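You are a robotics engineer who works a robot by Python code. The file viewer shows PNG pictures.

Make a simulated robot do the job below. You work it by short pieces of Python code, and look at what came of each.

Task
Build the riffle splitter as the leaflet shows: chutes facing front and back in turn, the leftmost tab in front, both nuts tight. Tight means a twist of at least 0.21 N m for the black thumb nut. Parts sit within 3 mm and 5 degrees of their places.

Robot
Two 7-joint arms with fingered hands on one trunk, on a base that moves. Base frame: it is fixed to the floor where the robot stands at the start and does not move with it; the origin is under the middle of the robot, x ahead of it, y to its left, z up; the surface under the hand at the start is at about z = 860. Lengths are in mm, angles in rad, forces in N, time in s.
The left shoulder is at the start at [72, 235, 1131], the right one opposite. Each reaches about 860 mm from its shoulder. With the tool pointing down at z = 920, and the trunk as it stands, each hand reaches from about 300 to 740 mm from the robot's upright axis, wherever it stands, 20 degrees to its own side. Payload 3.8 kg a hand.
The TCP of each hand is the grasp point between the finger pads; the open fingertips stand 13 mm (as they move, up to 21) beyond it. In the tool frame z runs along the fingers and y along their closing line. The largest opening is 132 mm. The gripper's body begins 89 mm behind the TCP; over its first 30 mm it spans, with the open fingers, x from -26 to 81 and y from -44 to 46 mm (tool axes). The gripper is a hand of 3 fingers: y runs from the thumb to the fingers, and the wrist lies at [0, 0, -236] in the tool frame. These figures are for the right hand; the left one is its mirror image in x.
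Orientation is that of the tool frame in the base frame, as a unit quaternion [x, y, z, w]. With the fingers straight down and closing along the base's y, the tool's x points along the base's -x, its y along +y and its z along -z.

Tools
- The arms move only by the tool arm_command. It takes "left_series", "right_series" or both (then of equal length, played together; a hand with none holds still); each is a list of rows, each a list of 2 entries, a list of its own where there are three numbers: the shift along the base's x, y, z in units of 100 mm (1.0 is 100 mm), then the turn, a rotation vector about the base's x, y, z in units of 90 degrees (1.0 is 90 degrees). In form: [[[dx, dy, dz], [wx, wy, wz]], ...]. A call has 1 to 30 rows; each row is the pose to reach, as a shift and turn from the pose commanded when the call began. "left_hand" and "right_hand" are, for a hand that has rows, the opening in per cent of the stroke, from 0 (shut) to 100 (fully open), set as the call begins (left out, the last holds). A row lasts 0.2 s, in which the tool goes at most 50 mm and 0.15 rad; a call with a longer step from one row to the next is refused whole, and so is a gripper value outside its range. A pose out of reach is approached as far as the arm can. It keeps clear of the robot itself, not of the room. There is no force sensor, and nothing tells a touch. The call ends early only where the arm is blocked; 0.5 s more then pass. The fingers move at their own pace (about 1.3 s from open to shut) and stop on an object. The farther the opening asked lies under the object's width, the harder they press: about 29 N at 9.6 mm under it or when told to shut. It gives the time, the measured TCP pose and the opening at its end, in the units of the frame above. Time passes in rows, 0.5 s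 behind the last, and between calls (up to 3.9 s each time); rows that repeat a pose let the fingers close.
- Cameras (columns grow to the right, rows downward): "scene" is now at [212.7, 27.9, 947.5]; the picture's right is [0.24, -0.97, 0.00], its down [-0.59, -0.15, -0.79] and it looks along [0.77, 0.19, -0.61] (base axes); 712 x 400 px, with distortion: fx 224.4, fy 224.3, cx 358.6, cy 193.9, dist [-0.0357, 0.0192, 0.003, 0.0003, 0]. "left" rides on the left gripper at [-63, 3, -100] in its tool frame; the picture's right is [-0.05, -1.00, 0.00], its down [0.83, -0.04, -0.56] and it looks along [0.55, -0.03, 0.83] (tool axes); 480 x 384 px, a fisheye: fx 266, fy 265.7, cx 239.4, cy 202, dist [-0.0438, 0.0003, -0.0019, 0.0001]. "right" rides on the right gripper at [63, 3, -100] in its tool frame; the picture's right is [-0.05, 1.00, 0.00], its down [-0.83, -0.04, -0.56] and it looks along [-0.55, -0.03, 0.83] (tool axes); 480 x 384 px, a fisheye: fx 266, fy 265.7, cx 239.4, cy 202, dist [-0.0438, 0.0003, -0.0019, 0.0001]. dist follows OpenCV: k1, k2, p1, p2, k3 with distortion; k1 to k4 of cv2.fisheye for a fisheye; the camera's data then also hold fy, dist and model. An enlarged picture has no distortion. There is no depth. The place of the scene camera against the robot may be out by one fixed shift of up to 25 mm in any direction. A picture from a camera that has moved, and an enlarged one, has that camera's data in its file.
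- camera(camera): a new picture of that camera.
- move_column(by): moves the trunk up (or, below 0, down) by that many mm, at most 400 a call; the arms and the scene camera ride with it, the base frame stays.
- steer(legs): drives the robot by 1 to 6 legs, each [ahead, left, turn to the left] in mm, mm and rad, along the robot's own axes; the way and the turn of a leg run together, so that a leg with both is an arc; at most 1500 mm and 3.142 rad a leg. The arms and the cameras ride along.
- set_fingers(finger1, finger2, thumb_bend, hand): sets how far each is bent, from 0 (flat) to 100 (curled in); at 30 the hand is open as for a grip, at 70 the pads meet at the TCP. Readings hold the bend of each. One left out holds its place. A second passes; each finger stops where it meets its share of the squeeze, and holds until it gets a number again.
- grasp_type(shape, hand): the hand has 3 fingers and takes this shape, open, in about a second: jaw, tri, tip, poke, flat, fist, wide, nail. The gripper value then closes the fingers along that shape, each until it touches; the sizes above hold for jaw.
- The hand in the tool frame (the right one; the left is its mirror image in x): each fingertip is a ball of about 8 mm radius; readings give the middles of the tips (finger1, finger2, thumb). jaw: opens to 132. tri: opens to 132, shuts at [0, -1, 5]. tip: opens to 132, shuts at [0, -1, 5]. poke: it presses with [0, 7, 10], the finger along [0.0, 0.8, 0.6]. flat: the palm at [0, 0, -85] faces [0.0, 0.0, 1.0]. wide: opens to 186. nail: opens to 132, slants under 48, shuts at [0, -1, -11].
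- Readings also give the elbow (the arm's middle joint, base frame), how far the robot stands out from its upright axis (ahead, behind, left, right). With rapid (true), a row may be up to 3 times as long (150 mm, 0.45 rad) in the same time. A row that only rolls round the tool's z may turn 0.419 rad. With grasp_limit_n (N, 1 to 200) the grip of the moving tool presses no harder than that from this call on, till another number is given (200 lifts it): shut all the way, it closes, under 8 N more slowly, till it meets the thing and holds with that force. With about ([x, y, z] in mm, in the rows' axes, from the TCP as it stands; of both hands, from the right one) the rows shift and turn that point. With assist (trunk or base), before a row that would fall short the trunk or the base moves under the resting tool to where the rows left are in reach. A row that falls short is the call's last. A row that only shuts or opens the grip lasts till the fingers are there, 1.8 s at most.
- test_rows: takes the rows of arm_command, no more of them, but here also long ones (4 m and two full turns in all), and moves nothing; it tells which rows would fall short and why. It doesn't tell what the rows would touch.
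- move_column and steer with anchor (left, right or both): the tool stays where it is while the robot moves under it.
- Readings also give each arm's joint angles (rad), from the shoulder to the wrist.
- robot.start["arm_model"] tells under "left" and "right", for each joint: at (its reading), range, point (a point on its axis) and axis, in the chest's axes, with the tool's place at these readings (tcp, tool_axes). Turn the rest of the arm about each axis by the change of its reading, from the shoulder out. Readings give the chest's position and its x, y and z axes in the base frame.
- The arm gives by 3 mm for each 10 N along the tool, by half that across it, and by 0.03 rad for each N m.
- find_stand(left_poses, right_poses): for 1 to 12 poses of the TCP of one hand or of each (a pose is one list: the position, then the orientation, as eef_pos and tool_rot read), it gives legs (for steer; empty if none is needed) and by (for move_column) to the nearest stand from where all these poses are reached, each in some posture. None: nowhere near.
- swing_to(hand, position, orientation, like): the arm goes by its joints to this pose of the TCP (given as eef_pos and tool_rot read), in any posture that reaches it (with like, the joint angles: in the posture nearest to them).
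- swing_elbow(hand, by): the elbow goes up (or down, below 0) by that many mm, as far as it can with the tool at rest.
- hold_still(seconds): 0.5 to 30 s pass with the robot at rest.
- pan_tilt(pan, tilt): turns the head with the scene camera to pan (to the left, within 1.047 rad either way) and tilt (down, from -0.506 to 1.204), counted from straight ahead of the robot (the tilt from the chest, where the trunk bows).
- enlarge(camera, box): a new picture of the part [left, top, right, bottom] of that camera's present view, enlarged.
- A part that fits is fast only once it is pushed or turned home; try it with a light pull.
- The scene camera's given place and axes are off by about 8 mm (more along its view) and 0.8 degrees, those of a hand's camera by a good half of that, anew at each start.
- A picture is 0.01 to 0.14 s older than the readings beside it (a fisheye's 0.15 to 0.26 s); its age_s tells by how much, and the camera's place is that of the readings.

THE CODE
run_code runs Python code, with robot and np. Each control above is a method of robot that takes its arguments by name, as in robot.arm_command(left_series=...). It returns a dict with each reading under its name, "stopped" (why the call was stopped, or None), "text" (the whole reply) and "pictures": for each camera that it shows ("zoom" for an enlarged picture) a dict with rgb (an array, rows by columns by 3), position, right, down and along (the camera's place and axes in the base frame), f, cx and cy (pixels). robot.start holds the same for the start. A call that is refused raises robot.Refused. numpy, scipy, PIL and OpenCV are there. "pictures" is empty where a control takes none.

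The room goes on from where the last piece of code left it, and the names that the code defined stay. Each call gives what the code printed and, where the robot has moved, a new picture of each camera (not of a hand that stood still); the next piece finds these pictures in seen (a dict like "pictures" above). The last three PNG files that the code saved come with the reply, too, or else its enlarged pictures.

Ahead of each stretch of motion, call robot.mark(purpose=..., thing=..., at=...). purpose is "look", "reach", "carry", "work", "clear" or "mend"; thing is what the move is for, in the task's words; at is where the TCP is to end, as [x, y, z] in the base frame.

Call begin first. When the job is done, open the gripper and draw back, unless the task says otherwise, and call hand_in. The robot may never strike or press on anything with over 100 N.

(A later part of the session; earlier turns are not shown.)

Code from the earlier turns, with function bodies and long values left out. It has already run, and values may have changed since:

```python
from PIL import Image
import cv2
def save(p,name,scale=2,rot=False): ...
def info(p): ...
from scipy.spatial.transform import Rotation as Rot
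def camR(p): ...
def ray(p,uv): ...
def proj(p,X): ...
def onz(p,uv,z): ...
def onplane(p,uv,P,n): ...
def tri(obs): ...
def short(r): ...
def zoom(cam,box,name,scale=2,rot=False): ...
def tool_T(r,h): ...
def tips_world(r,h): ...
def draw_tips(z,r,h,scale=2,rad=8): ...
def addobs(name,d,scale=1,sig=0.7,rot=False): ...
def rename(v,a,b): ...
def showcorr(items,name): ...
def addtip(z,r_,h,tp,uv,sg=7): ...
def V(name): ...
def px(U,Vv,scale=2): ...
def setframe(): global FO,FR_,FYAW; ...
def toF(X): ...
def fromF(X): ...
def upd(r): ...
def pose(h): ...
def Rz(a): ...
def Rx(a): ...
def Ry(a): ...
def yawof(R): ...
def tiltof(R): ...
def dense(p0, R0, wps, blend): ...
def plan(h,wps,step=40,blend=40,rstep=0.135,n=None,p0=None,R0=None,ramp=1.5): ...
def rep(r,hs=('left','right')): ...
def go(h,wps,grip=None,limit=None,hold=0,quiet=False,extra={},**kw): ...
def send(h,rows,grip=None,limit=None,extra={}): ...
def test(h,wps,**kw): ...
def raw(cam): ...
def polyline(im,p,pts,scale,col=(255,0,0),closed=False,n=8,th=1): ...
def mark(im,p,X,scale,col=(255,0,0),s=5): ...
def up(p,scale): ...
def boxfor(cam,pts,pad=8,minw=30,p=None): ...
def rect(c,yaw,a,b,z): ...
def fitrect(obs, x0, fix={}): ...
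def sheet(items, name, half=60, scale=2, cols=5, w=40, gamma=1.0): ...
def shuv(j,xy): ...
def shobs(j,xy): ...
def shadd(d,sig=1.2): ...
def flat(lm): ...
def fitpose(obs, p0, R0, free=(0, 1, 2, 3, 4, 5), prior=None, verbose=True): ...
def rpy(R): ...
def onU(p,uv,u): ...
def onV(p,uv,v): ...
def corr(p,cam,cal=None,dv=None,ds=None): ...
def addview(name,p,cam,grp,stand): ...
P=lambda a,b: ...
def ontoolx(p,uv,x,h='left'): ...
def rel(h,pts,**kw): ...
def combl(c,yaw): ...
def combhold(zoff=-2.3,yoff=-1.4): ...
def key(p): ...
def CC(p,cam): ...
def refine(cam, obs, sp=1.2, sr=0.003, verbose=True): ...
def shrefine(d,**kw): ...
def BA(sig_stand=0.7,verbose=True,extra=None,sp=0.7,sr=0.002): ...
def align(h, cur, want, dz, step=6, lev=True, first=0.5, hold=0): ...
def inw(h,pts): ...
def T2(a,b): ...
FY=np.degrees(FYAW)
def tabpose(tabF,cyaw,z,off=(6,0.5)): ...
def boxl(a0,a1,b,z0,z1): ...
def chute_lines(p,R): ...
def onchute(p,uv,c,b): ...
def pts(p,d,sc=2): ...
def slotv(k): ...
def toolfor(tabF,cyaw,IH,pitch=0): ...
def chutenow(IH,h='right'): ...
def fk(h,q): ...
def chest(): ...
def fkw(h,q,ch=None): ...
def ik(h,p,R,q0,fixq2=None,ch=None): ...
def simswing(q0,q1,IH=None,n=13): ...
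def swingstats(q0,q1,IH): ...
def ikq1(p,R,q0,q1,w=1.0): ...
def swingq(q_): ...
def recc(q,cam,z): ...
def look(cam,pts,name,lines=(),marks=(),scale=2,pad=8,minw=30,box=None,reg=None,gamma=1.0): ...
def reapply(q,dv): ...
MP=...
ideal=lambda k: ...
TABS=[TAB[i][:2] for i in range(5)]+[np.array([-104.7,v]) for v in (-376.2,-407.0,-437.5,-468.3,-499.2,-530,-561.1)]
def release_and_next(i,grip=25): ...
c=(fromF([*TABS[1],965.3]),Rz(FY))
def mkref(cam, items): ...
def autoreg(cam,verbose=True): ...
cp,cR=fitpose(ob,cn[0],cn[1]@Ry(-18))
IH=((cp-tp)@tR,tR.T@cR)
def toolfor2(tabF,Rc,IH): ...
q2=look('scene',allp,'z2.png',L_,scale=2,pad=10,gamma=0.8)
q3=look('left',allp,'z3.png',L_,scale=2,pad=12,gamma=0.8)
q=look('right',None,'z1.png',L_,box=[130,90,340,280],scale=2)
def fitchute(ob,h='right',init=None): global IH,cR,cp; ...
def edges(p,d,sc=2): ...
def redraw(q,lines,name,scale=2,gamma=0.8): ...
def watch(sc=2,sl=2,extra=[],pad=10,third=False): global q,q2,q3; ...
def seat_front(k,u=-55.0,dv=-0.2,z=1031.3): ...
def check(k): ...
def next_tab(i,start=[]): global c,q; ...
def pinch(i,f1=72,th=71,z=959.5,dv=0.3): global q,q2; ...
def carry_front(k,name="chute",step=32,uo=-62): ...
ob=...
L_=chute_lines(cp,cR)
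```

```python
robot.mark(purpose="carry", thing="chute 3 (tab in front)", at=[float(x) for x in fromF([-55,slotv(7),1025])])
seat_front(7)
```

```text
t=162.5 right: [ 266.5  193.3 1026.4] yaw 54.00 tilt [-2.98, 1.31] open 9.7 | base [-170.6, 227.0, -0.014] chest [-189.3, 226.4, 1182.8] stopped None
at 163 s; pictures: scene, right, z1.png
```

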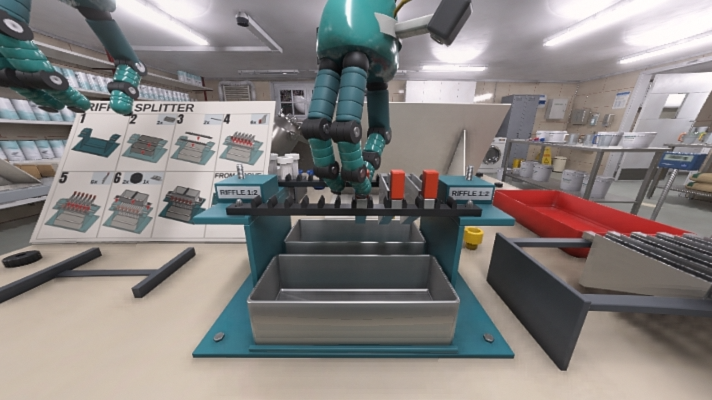

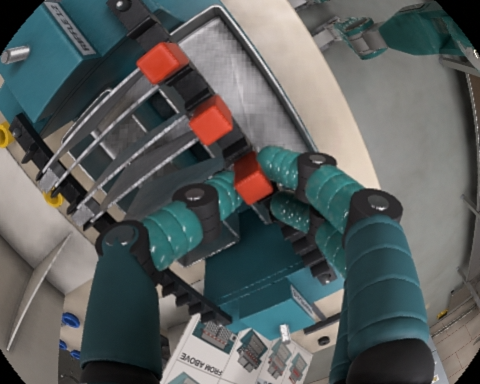

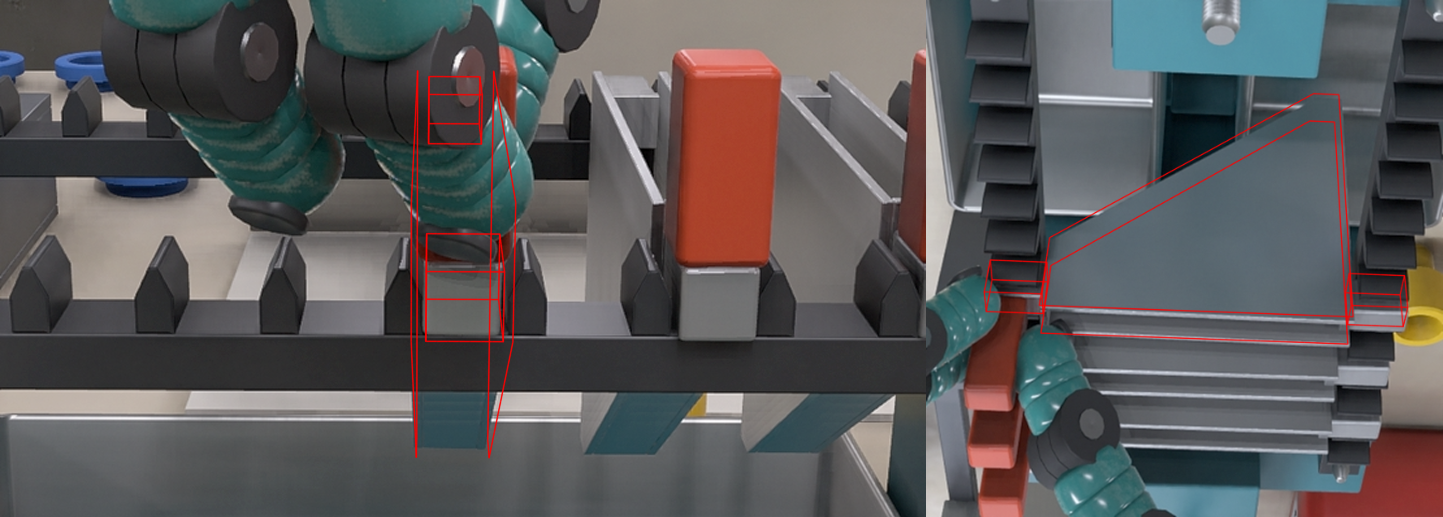

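```python
def release_next(i,grip=25,rise=1068):
    tp,tR=pose('right')
    robot.mark(purpose="clear", thing="chute", at=[float(tp[0]),float(tp[1]),float(rise)])
    r=send('right',[[[0,0,0],[0,0,0]]]*2,grip=grip); rep(r,('right',))
    tp,tR=pose('right')
    return next_tab(i,start=[([tp[0],tp[1],rise],None)])
r=release_next(3)
check(7)
```

```text
t=164.2 right: [ 266.5  193.1 1026.7] yaw 54.05 tilt [-2.93, 1.21] open 34.2 | base [-170.6, 227.0, -0.014] chest [-189.3, 226.4, 1182.8] stopped None  
t=166.9 right: [ 184.2 -102.2  983.8] yaw 56.05 tilt [-0.51, -0.01] open 25.1 | base [-170.6, 227.1, -0.014] chest [-191.0, 226.5, 1184.1] stopped None
at 167 s; pictures: scene, right, z2.png, z1.png
```

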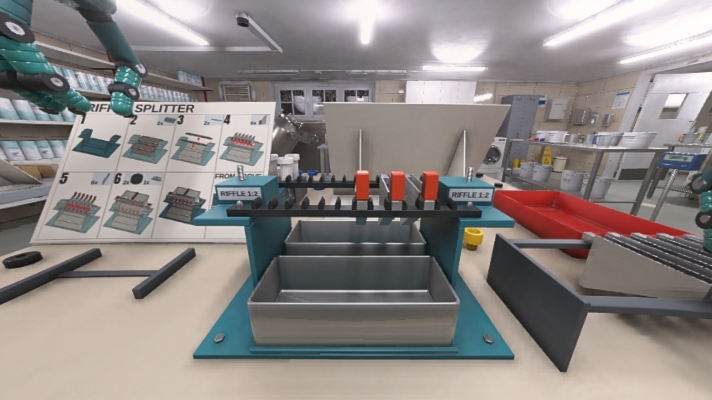

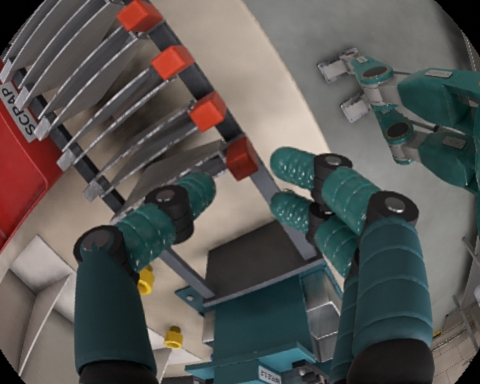

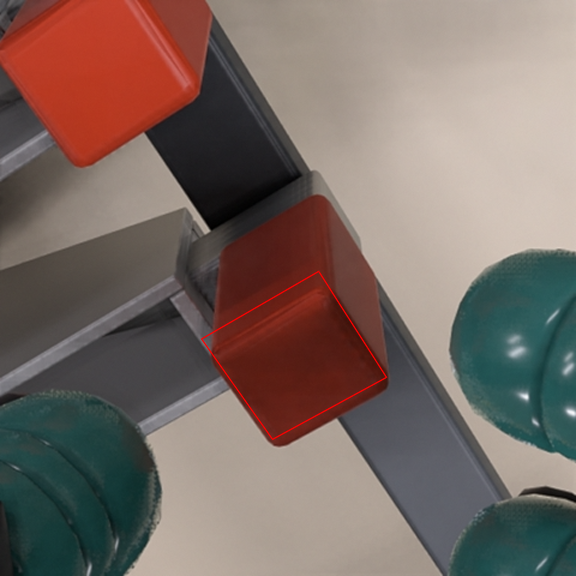

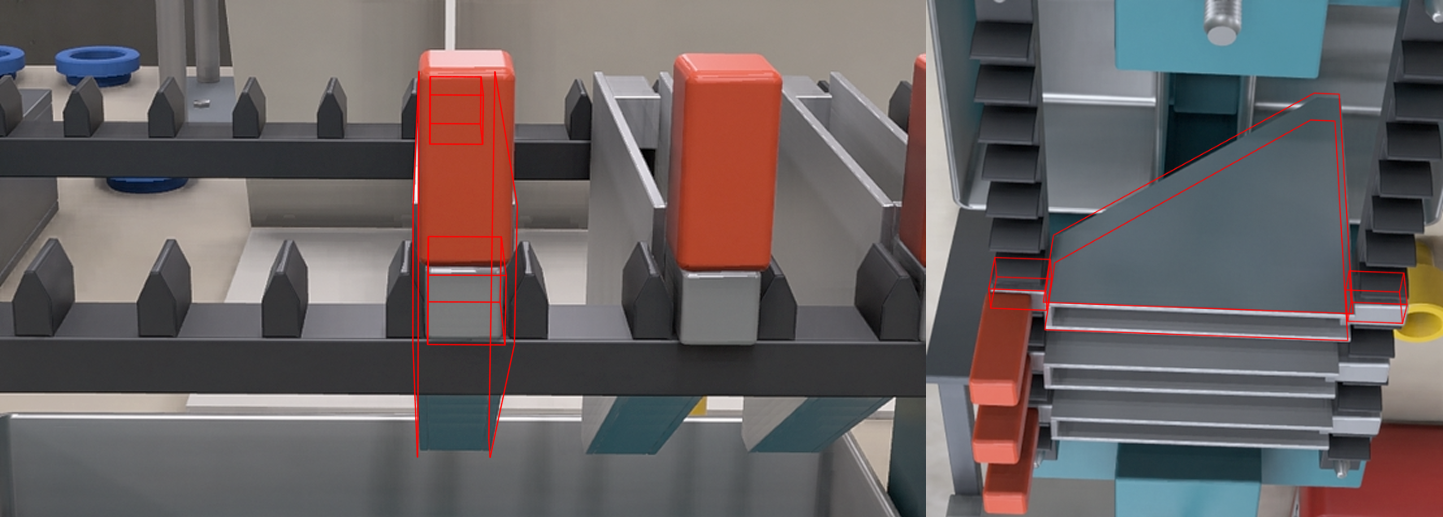

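```python
pinch(3)
```

```text
t=168.0 right: [ 188.  -105.7  959.6] yaw 55.79 tilt [0.15, -0.05] open 25.5 | base [-170.6, 227.0, -0.014] chest [-191.4, 226.4, 1184.2] stopped None  
t=169.0 right: [ 187.  -105.5  960.7] yaw 55.79 tilt [0.21, -0.15] open 11.5 | base [-170.7, 227.0, -0.014] chest [-191.9, 226.1, 1183.5] stopped None  
[[12.1, 12.1, 6.1], [-11.9, 20.1, 5.2], [0.4, -12.0, 5.3]] [67.0, 63.0, 69.0] tips apart 26.8
at 169 s; pictures: scene, right, z1.png
```

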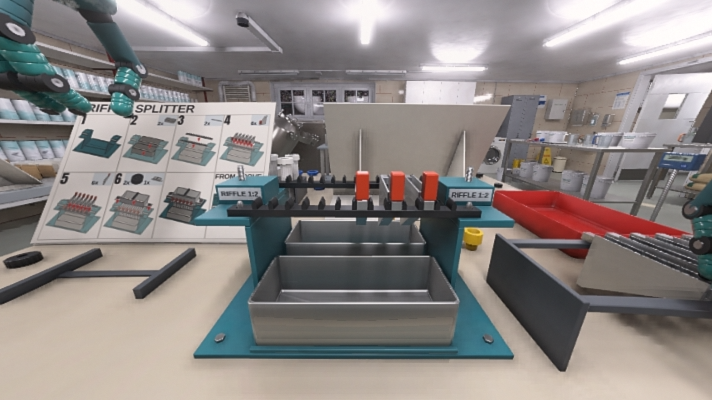

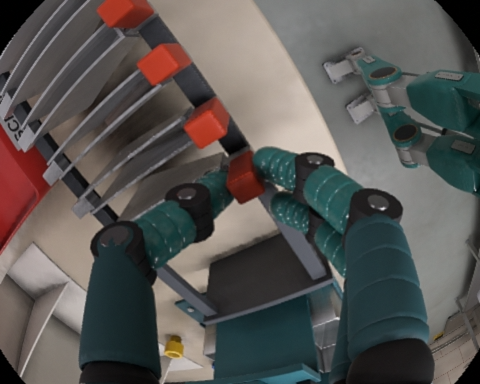

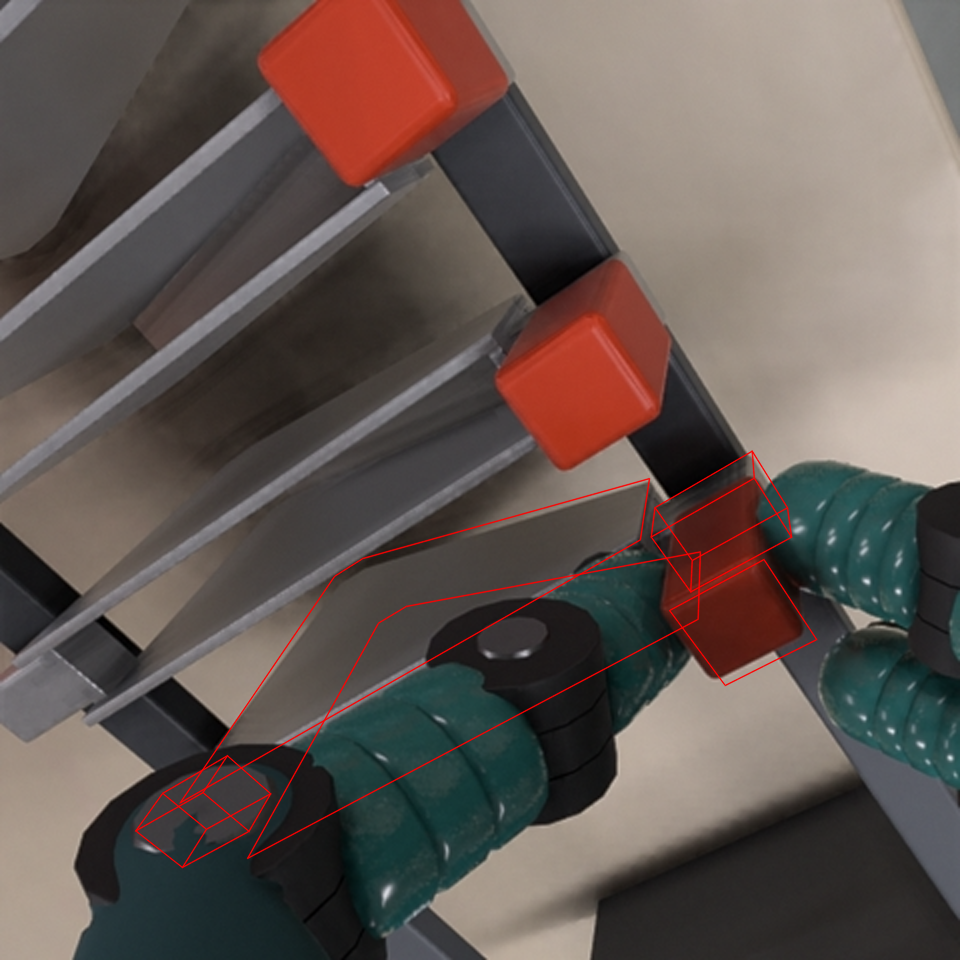

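```python
r=robot.camera(camera='right'); print({k:v for k,v in r.items() if k not in('pictures','text')}); 
q=look('right',None,'z1.png',chute_lines(*c),box=[90,70,300,260],scale=2)
```

```text
{'stopped': None, 'taken': ''}
at 169 s; pictures: z1.png
```

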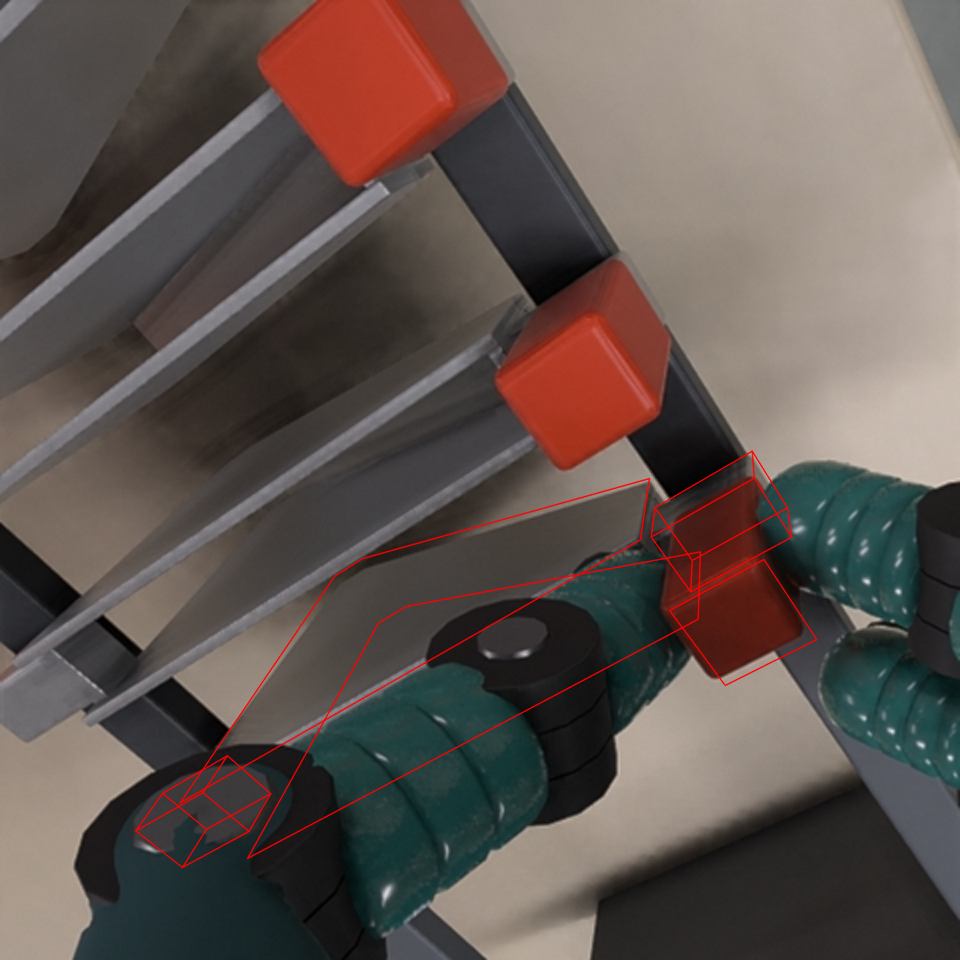

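```python
def squeeze(f1=72,th=71):
    global q
    r=upd(robot.set_fingers(finger1=f1,thumb_bend=th,hand='right')); rep(r,('right',)); T=np.array(r['right_fingertips']); print(r['right_fingertips'],r['right_bend'],'tips apart',np.linalg.norm(T[0]-T[2]).round(1))
    q=look('right',None,'z1.png',chute_lines(*c),box=[90,70,300,260],scale=2); return r
r=squeeze(); print(r['text'])
```

```text
t=169.9 right: [ 188.5 -105.4  960.7] yaw 55.79 tilt [0.21, -0.15] open 9.5 | base [-170.6, 227.0, -0.014] chest [-190.2, 226.2, 1183.5] stopped None  
[[12.3, 17.6, 7.3], [-11.9, 20.1, 5.2], [-0.1, -4.1, 3.6]] [64.0, 63.0, 70.0] tips apart 25.3
time_s: 169.9
left_eef_pos: [336.6, 469.6, 1099.2]
left_tool_rot: [-0.676, 0.737, 0.005, 0.0]
left_opening: 35.2
left_shape: jaw
left_bend: [60.0, 60.0, 59.0]
left_fingertips: [[-12.4, 25.5, 5.4], [12.0, 24.4, 5.1], [0.8, -26.3, 4.2]]
left_joint angles: [1.77, 1.127, -1.307, 1.468, -1.318, 1.71, 0.67]
left_elbow: [102.9, 651.9, 1286.9]
right_eef_pos: [188.5, -105.4, 960.7]
right_tool_rot: [-0.468, 0.884, -0.002, 0.001]
right_opening: 9.5
right_shape: fingers
right_bend: [64.0, 63.0, 70.0]
right_fingertips: [[12.3, 17.6, 7.3], [-11.9, 20.1, 5.2], [-0.1, -4.1, 3.6]]
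right_joint angles: [1.463, 1.576, -1.4, 2.129, 1.682, -1.339, -1.702]
right_elbow: [-25.9, -303.9, 1260.9]
trunk travel left (down, up): [-481.0, 1.0]
robot x, y, heading: [-170.6, 227.0, -0.014]
stands out: [573.0, 280.0, 499.0, 602.0]
chest position: [-190.2, 226.2, 1183.5]
chest axes: [[0.9925, -0.0163, -0.1214], [0.0164, 0.9999, -0.0001], [0.1214, -0.0019, 0.9926]]
head pan, tilt: [-0.089, 0.298]
at 170 s; pictures: scene, z1.png
```

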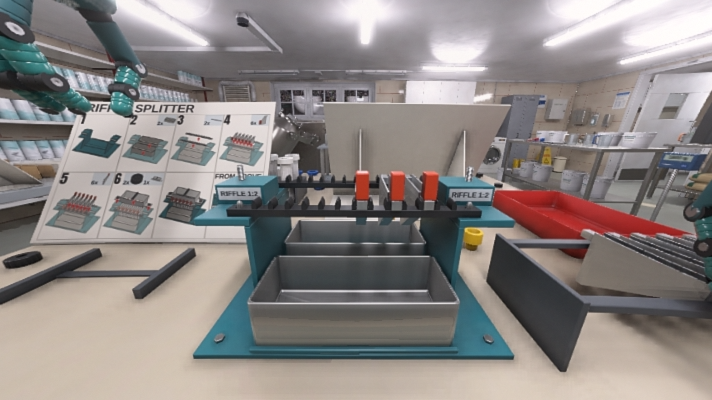

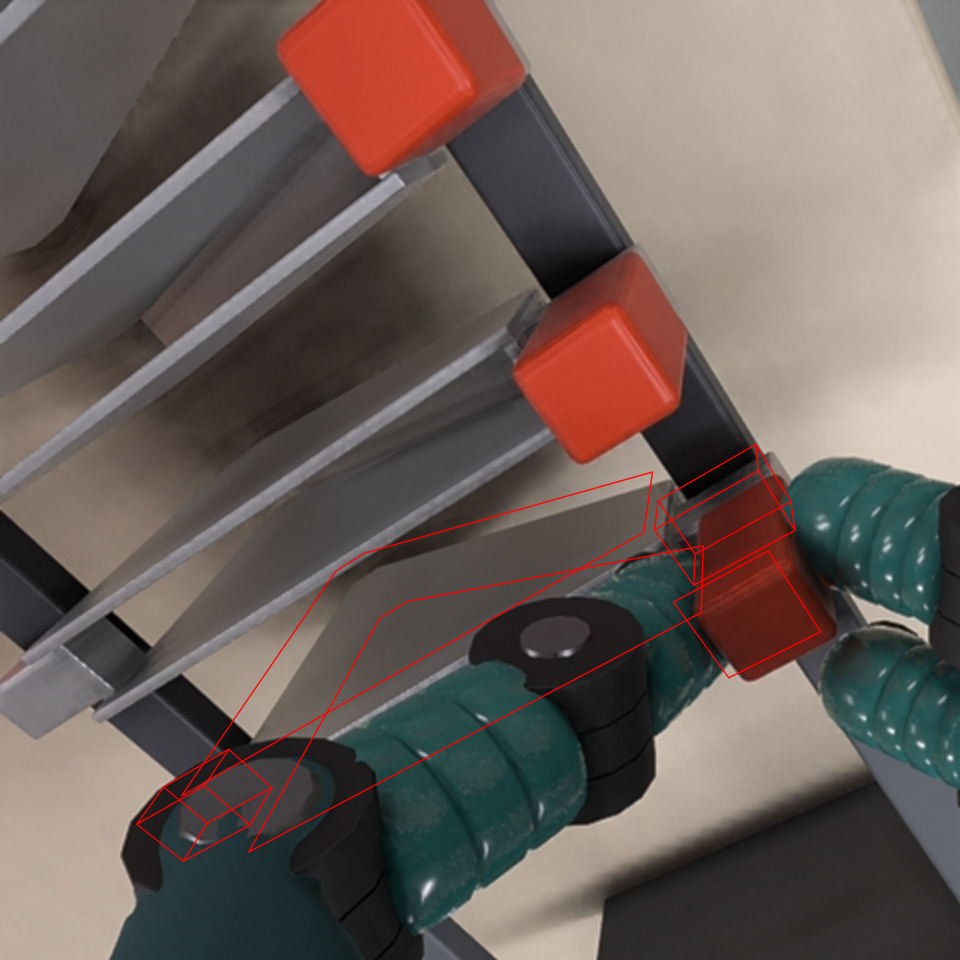

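```python
ob=pts(q,{'tNR':(791,541),'tNL':(839,629),'tFL':(747,684),'tFR':(691,597),'pbR':(668,481),'dnR':(386,571),'dR':(352,592)})
fitchute(ob,init=c)
```

```text
res [-0.3 -0.4 -0.2  0.3  0.5 -0.1 -0.1 -0.2  0.3  0.5 -0.5 -0.6  0.3  0.5]
tab [-107.2 -314.3  968.6] rpy [3.18, -0.29, 0.37] in hand [ 8.4  5.  -7.9]
at 170 s; pictures: none, as the robot has not moved
```

```python
def fitrack(ob):
    global IH,cp,cR
    cp,cR=fitpose(ob,*c,prior=[10,10,0.6,4,4,6]); tp,tR=pose('right'); IH=((cp-tp)@tR,tR.T@cR); print('tab',toF(cp),'rpy',rpy(FR_.T@cR),'in hand',IH[0])
fitrack(ob)
```

```text
res [-0.6 -0.5  0.   0.1  0.8  0.2 -0.4  0.1  0.2  0.1 -0.4 -0.7  0.4  0.5 -0.2  0.1  0.1  0.7 -0.4  0.3]
tab [-106.4 -312.5  965.3] rpy [1.74, -0.68, 1.09] in hand [ 6.5  5.2 -4.7]
at 170 s; pictures: none, as the robot has not moved
```

```python
cR=FR_@Rot.from_euler('xyz',[1,-1.5,1],degrees=True).as_matrix(); tp,tR=pose('right'); IH=((cp-tp)@tR,tR.T@cR)
carry_front(5,"chute 4 (tab in front)")
```

```text
t=174.3 right: [ 263.7  226.2 1054.2] yaw 55.18 tilt [-1.52, -0.8] open 9.2 | base [-170.6, 227.0, -0.014] chest [-189.7, 226.0, 1183.3] stopped None  
[[11.4, 17.9, 7.0], [-11.9, 20.1, 5.2], [0.1, -2.9, 1.6]]
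at 174 s; pictures: scene, right, z2.png, z3.png
```

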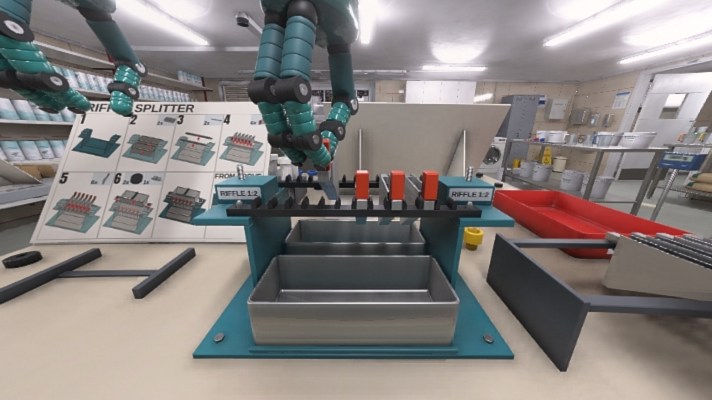

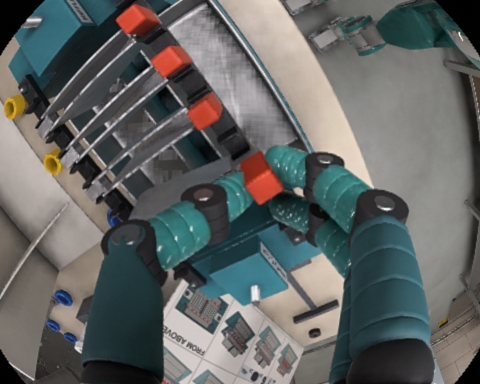

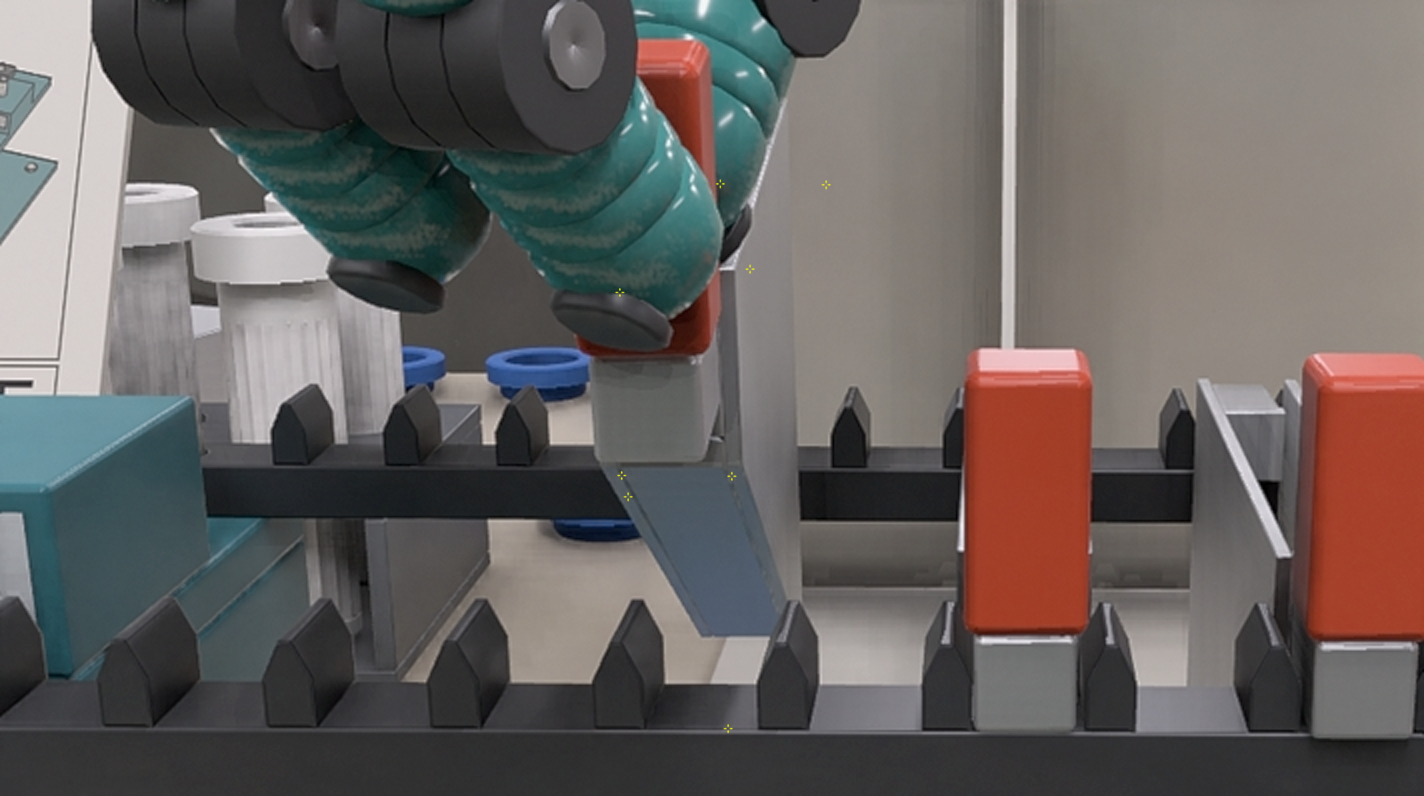

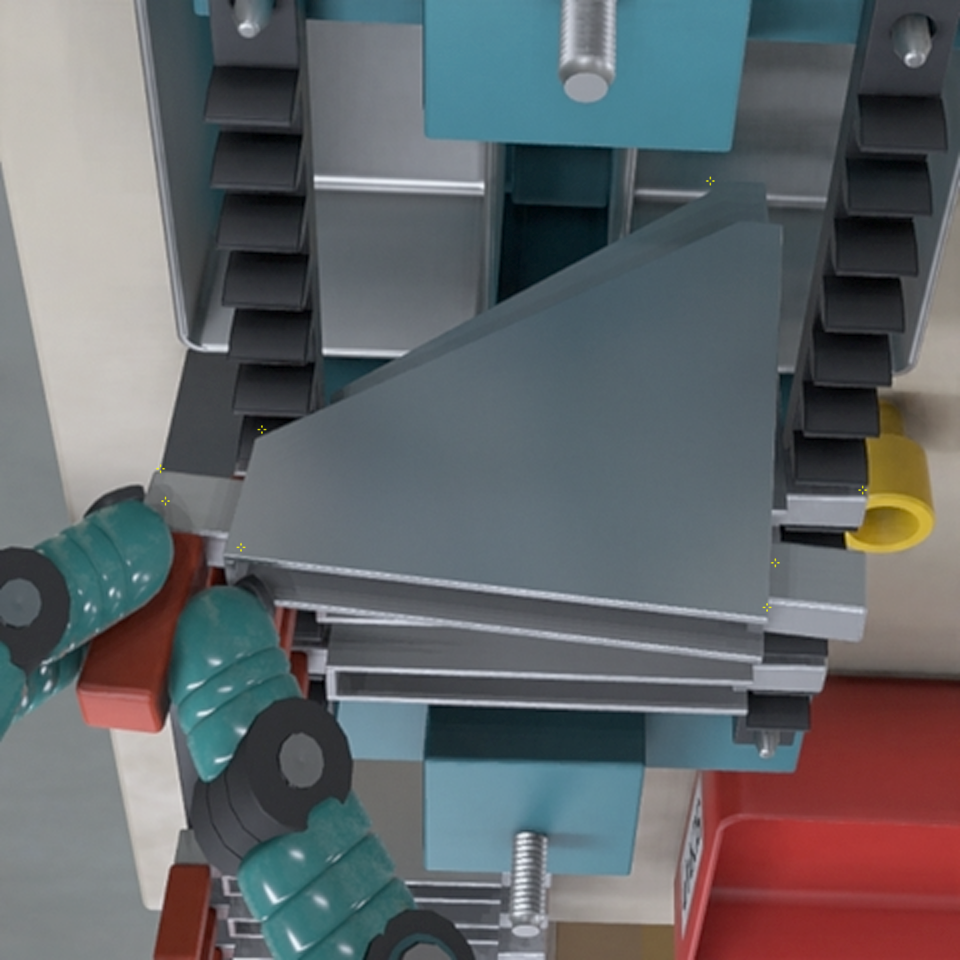

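```python
ob=pts(q2,{'nlTL':(590,358),'nlTR':(702,358),'nlBL':(594,462),'nlBR':(705,462),'pbR':(741,466),'pnR':(738,268),'dnL':(701,636)})+pts(q3,{'pbL':(256,440),'pnL':(225,555),'dnL':(737,222),'dL':(783,226),'pfL':(767,617),'pfR':(761,660),'flBL':(863,547),'flTL':(867,606),'flTR':(862,640),'nlBL':(153,472)})
fitchute(ob); print(slotv(5), toF(cp+cR@np.array(MP['dL'])))
def overlay():
    L_=chute_lines(cp,cR); ims=[]
    for qq in (q2,q3):
        im=qq['im'].copy()
        for l in L_: polyline(im,qq,l,2)
        ims.append(cv2.resize(im,(int(im.shape[1]*560/im.shape[0]),560),interpolation=cv2.INTER_AREA))
    Image.fromarray(np.hstack(ims)).save('z2.png')
overlay()
```

```text
res [ 0.1  0.3 -0.1  0.1  0.2 -0.3 -0.1 -0.4  0.  -0.6 -0.8  0.   0.6  0.1  0.3  0.1  0.2 -0.5  0.2  0.7  0.4  0.4  0.2 -0.2 -0.5 -0.5 -0.6  0.3 -0.1 -0.1 -0.1
 -0.1  0.4  0. ]
tab [ -66.2   27.9 1061. ] rpy [-1.6, -5.69, 2.45] in hand [ 5.9 10.4 -6.5]
24.595000000000002 [ 41.4  36.9 975.1]
at 174 s; pictures: z2.png
```

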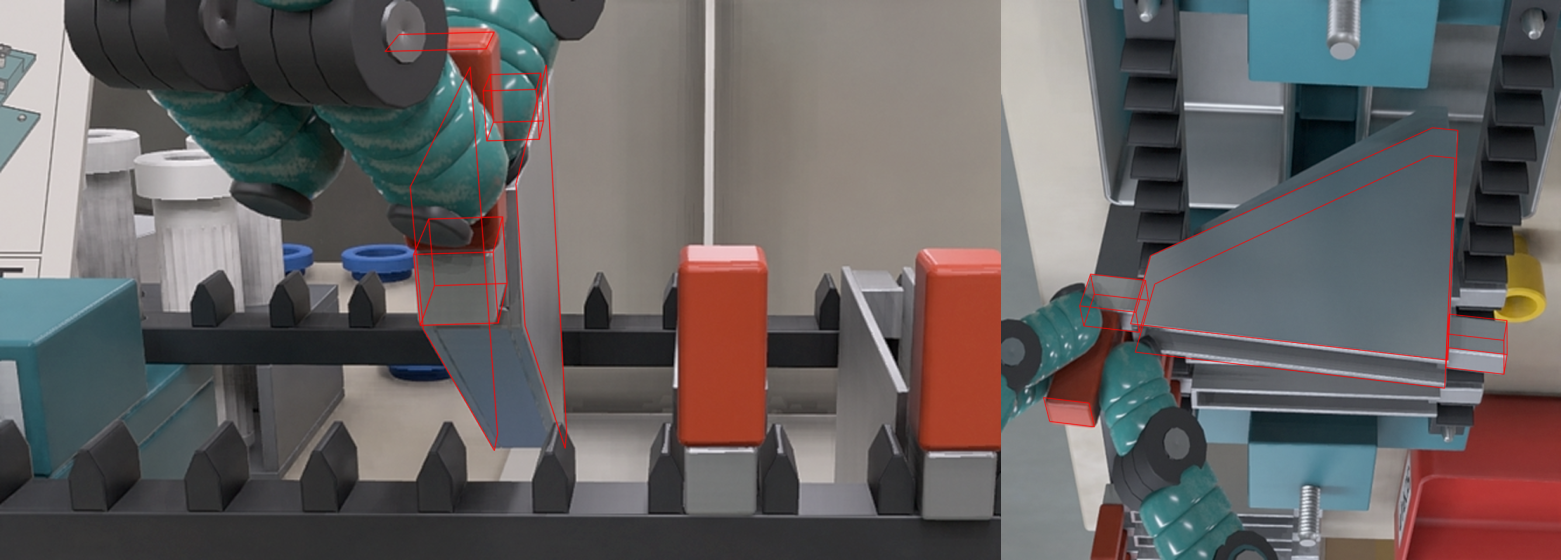

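```python
robot.mark(purpose="carry", thing="chute 4 (tab in front)", at=[float(x) for x in fromF([-55,slotv(5),1025])])
seat_front(5)
```

```text
t=175.9 right: [ 273.3  220.8 1024.9] yaw 52.72 tilt [-6.75, 1.25] open 9.1 | base [-170.6, 227.0, -0.014] chest [-190.5, 226.2, 1181.8] stopped None
at 176 s; pictures: scene, right, z1.png
```

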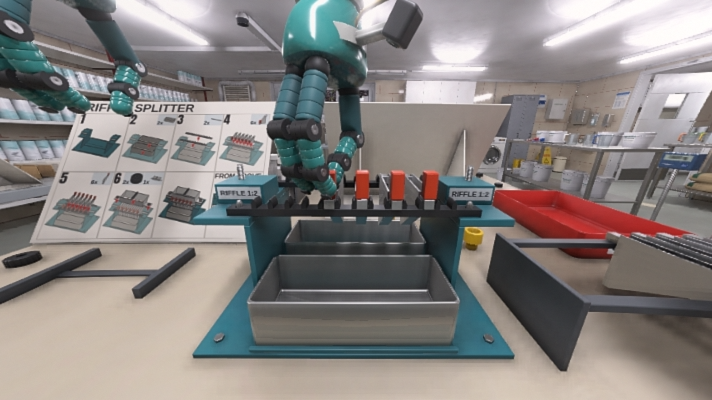

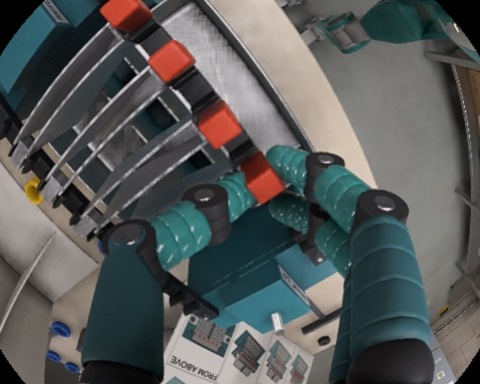

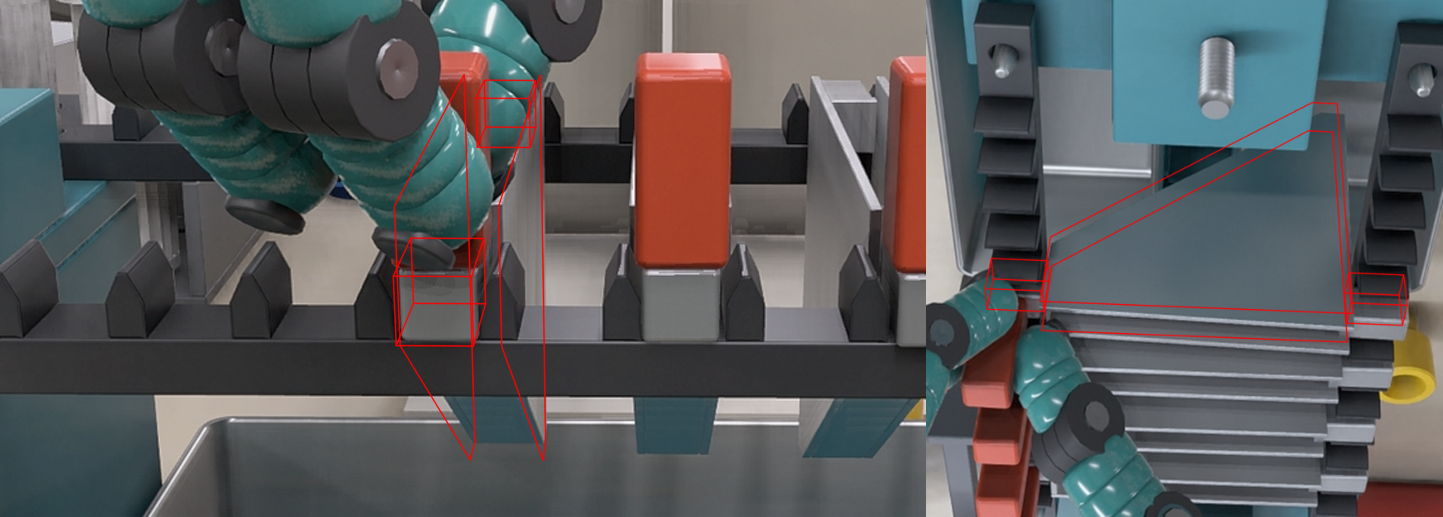

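```python
def release_next(i,grip=25,rise=1068):
    tp,tR=pose('right')
    robot.mark(purpose="clear", thing="chute", at=[float(tp[0]),float(tp[1]),float(rise)])
    r=send('right',[[[0,0,0.005],[0,0,0]],[[0,0,0.03],[0,0,0]]],grip=grip); rep(r,('right',))
    tp,tR=pose('right')
    return next_tab(i,start=[([tp[0],tp[1],rise],None)])
r=release_next(4)
check(5)
```

```text
t=177.6 right: [ 272.8  220.5 1025.4] yaw 52.72 tilt [-6.75, 1.25] open 33.3 | base [-170.6, 227.0, -0.014] chest [-190.5, 226.0, 1181.7] stopped None  
t=180.6 right: [ 183.1 -135.5  983. ] yaw 55.95 tilt [-0.11, 0.2] open 24.8 | base [-170.6, 227.0, -0.014] chest [-190.2, 226.1, 1181.6] stopped None
at 181 s; pictures: scene, right, z2.png, z1.png
```

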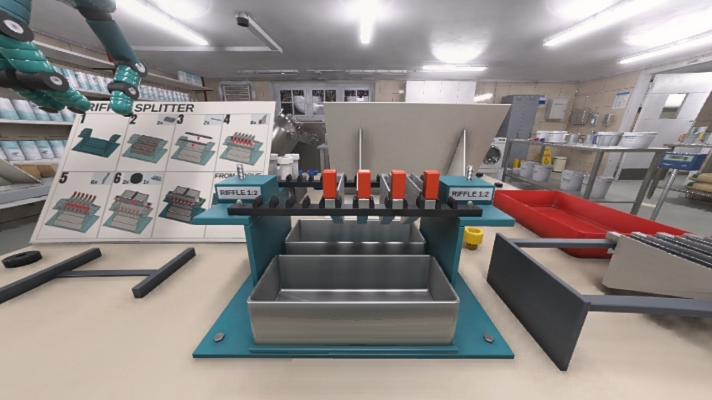

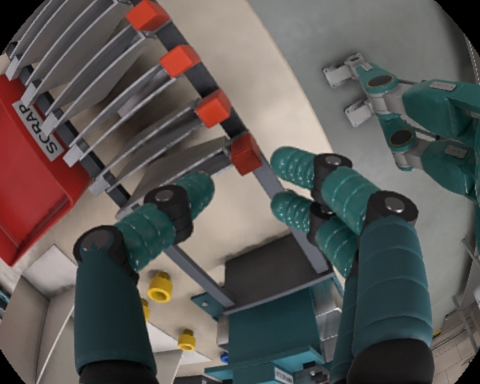

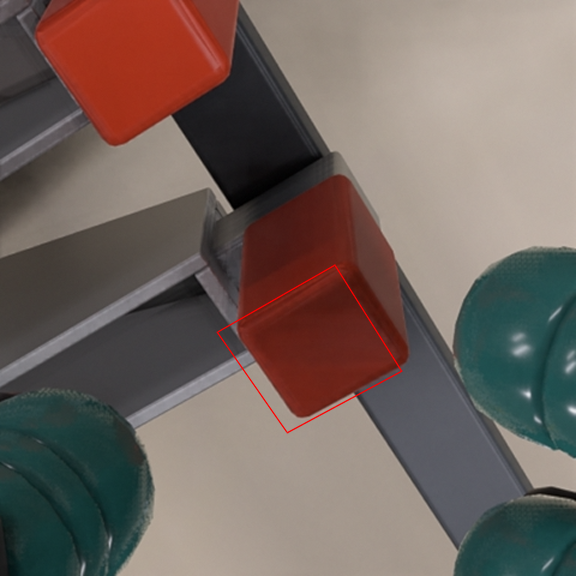

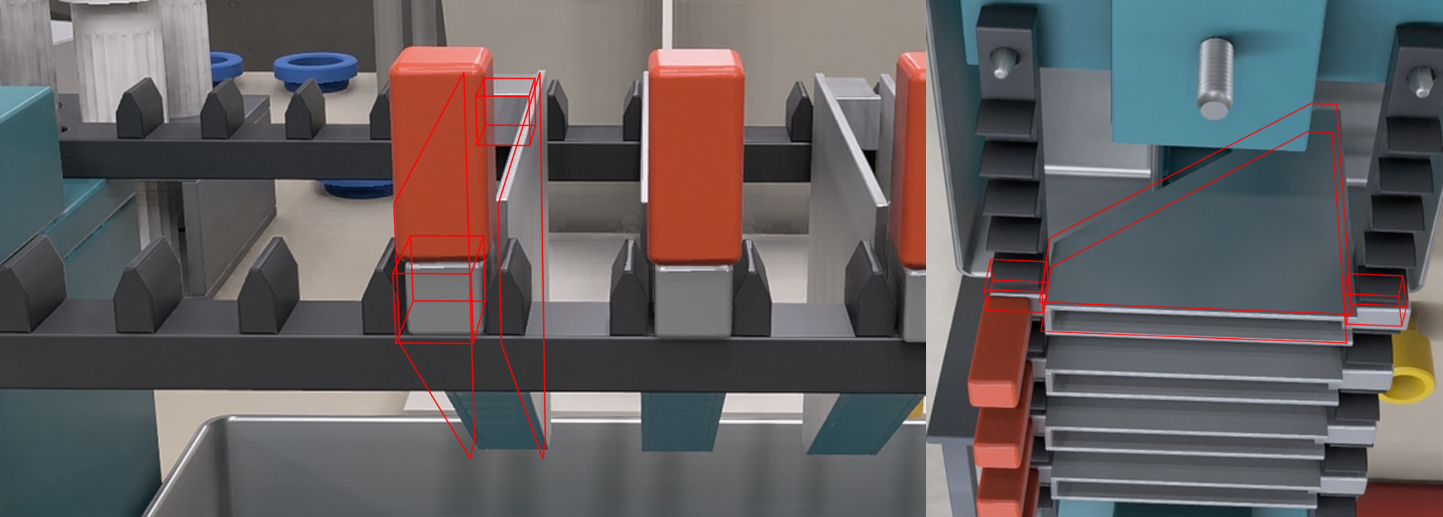

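```python
def pinch2(i,uv=None,f1=72,th=70.6,z=959.5,off=(6,2.3),sc=1.2):
    global q,c
    t=np.array(TABS[i],float)
    if uv is not None:
        t=toF(onz(q,px(uv[0],uv[1],sc),965.3))[:2]; print('tab seen at',t,'listed',TABS[i]); c=(fromF([*t,965.3]),Rz(FY))
    p,R=tabpose(t,0,z,off=off)
    r=go('right',[(p,R)],step=15)
    return squeeze(f1,th)
r=pinch2(4,(322,342))
```

```text
tab seen at [-105.8 -345. ] listed [-104.4 -344.7]
t=181.9 right: [ 182.2 -136.3  960.3] yaw 56.46 tilt [0.06, -0.36] open 24.8 | base [-170.6, 227.0, -0.014] chest [-189.0, 225.8, 1180.9] stopped None  
t=183.0 right: [ 181.8 -136.3  962.9] yaw 56.31 tilt [0.22, -0.4] open 11.2 | base [-170.6, 227.0, -0.014] chest [-189.3, 226.0, 1180.9] stopped None  
[[12.2, 10.3, 6.7], [-11.9, 20.5, 4.6], [0.5, -12.5, 6.0]] [68.0, 63.0, 70.0] tips apart 25.6
at 183 s; pictures: scene, right, z1.png
```

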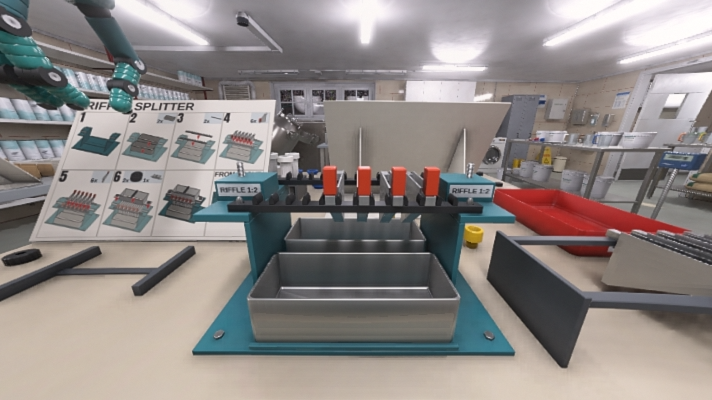

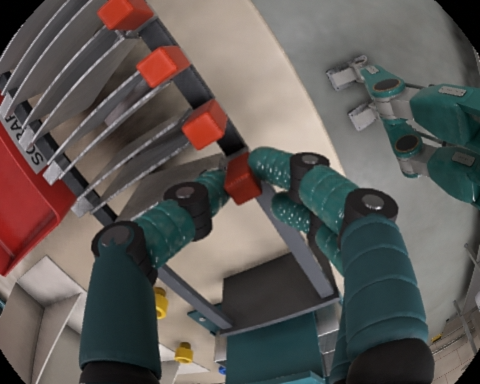

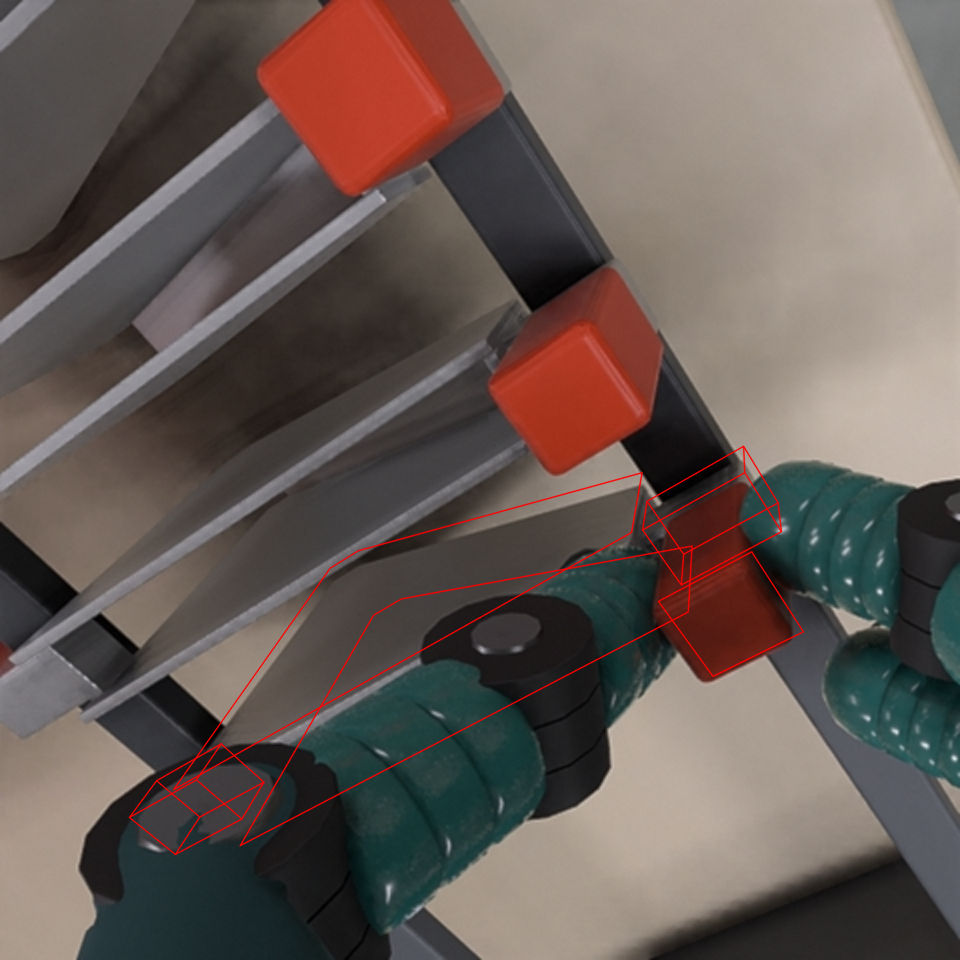

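```python
robot.mark(purpose="carry", thing="chute 5 (tab in front)", at=[float(x) for x in fromF([-55,slotv(3),1025])])
r=rel('right',[(0,0,22)],step=14); print(r['right_fingertips'],r['right_bend'])
q=look('right',None,'z1.png',[],box=[90,70,300,260],scale=2)
```

```text
t=183.7 right: [ 180.9 -136.4  982.2] yaw 56.31 tilt [0.05, -0.1] open 11.1 | base [-170.6, 227.0, -0.014] chest [-189.0, 225.8, 1180.8] stopped None  
F [-103.4 -340.9  982.2]
[[12.3, 7.9, 3.8], [-12.0, 21.5, 5.0], [-0.1, -14.8, 6.7]] [70.0, 63.0, 69.0]
at 184 s; pictures: scene, right, z1.png
```

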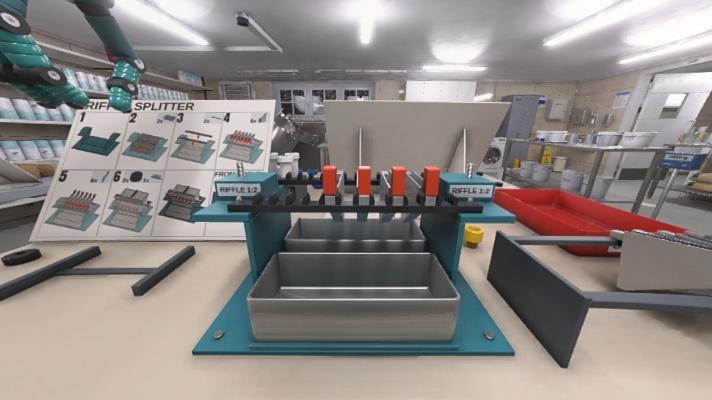

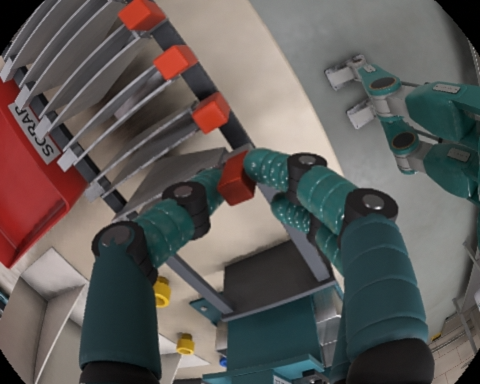

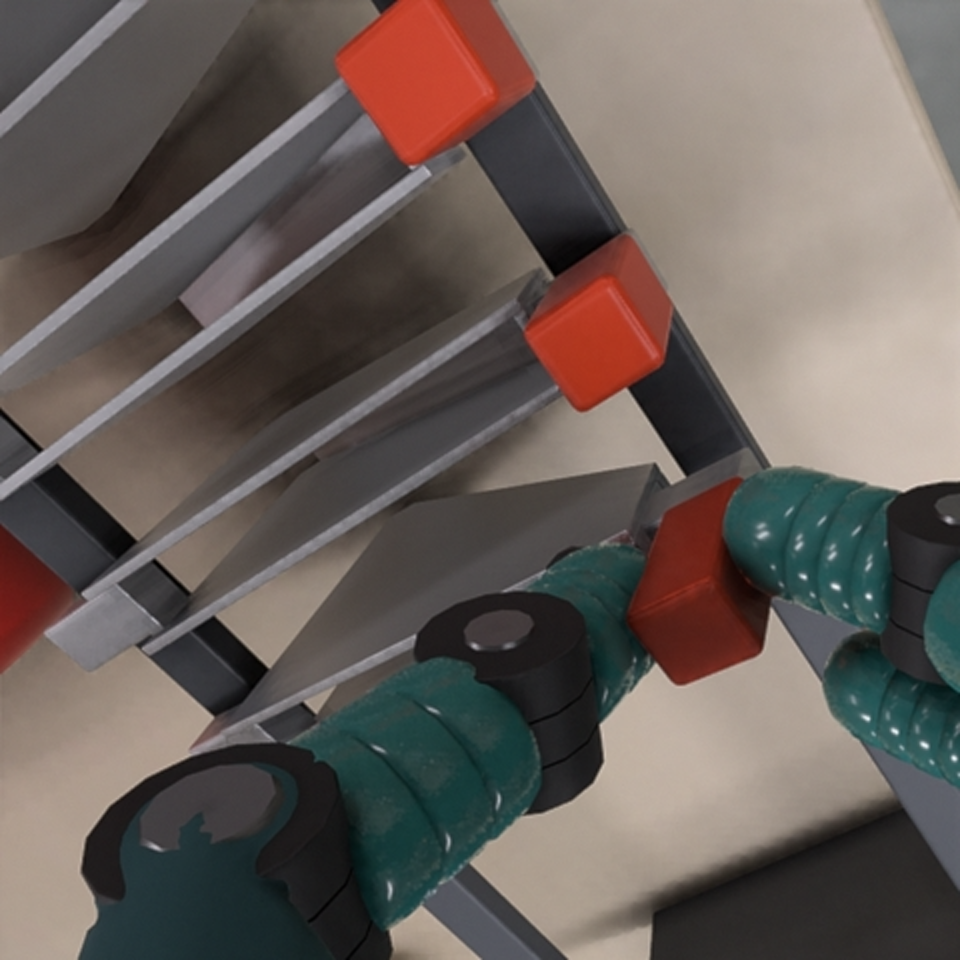

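```python
robot.mark(purpose="mend", thing="chute 5 (tipped in the pinch)", at=[float(x) for x in pose('right')[0]])
r=squeeze(72,71)
```

```text
t=184.6 right: [ 182.8 -136.6  981.8] yaw 56.21 tilt [-0.2, -0.11] open 9.3 | base [-170.6, 227.0, -0.014] chest [-188.7, 225.6, 1180.9] stopped None  
[[12.2, 16.2, 6.4], [-12.0, 21.5, 5.0], [0.1, -5.0, 1.1]] [65.0, 63.0, 71.0] tips apart 25.0
at 185 s; pictures: scene, z1.png
```

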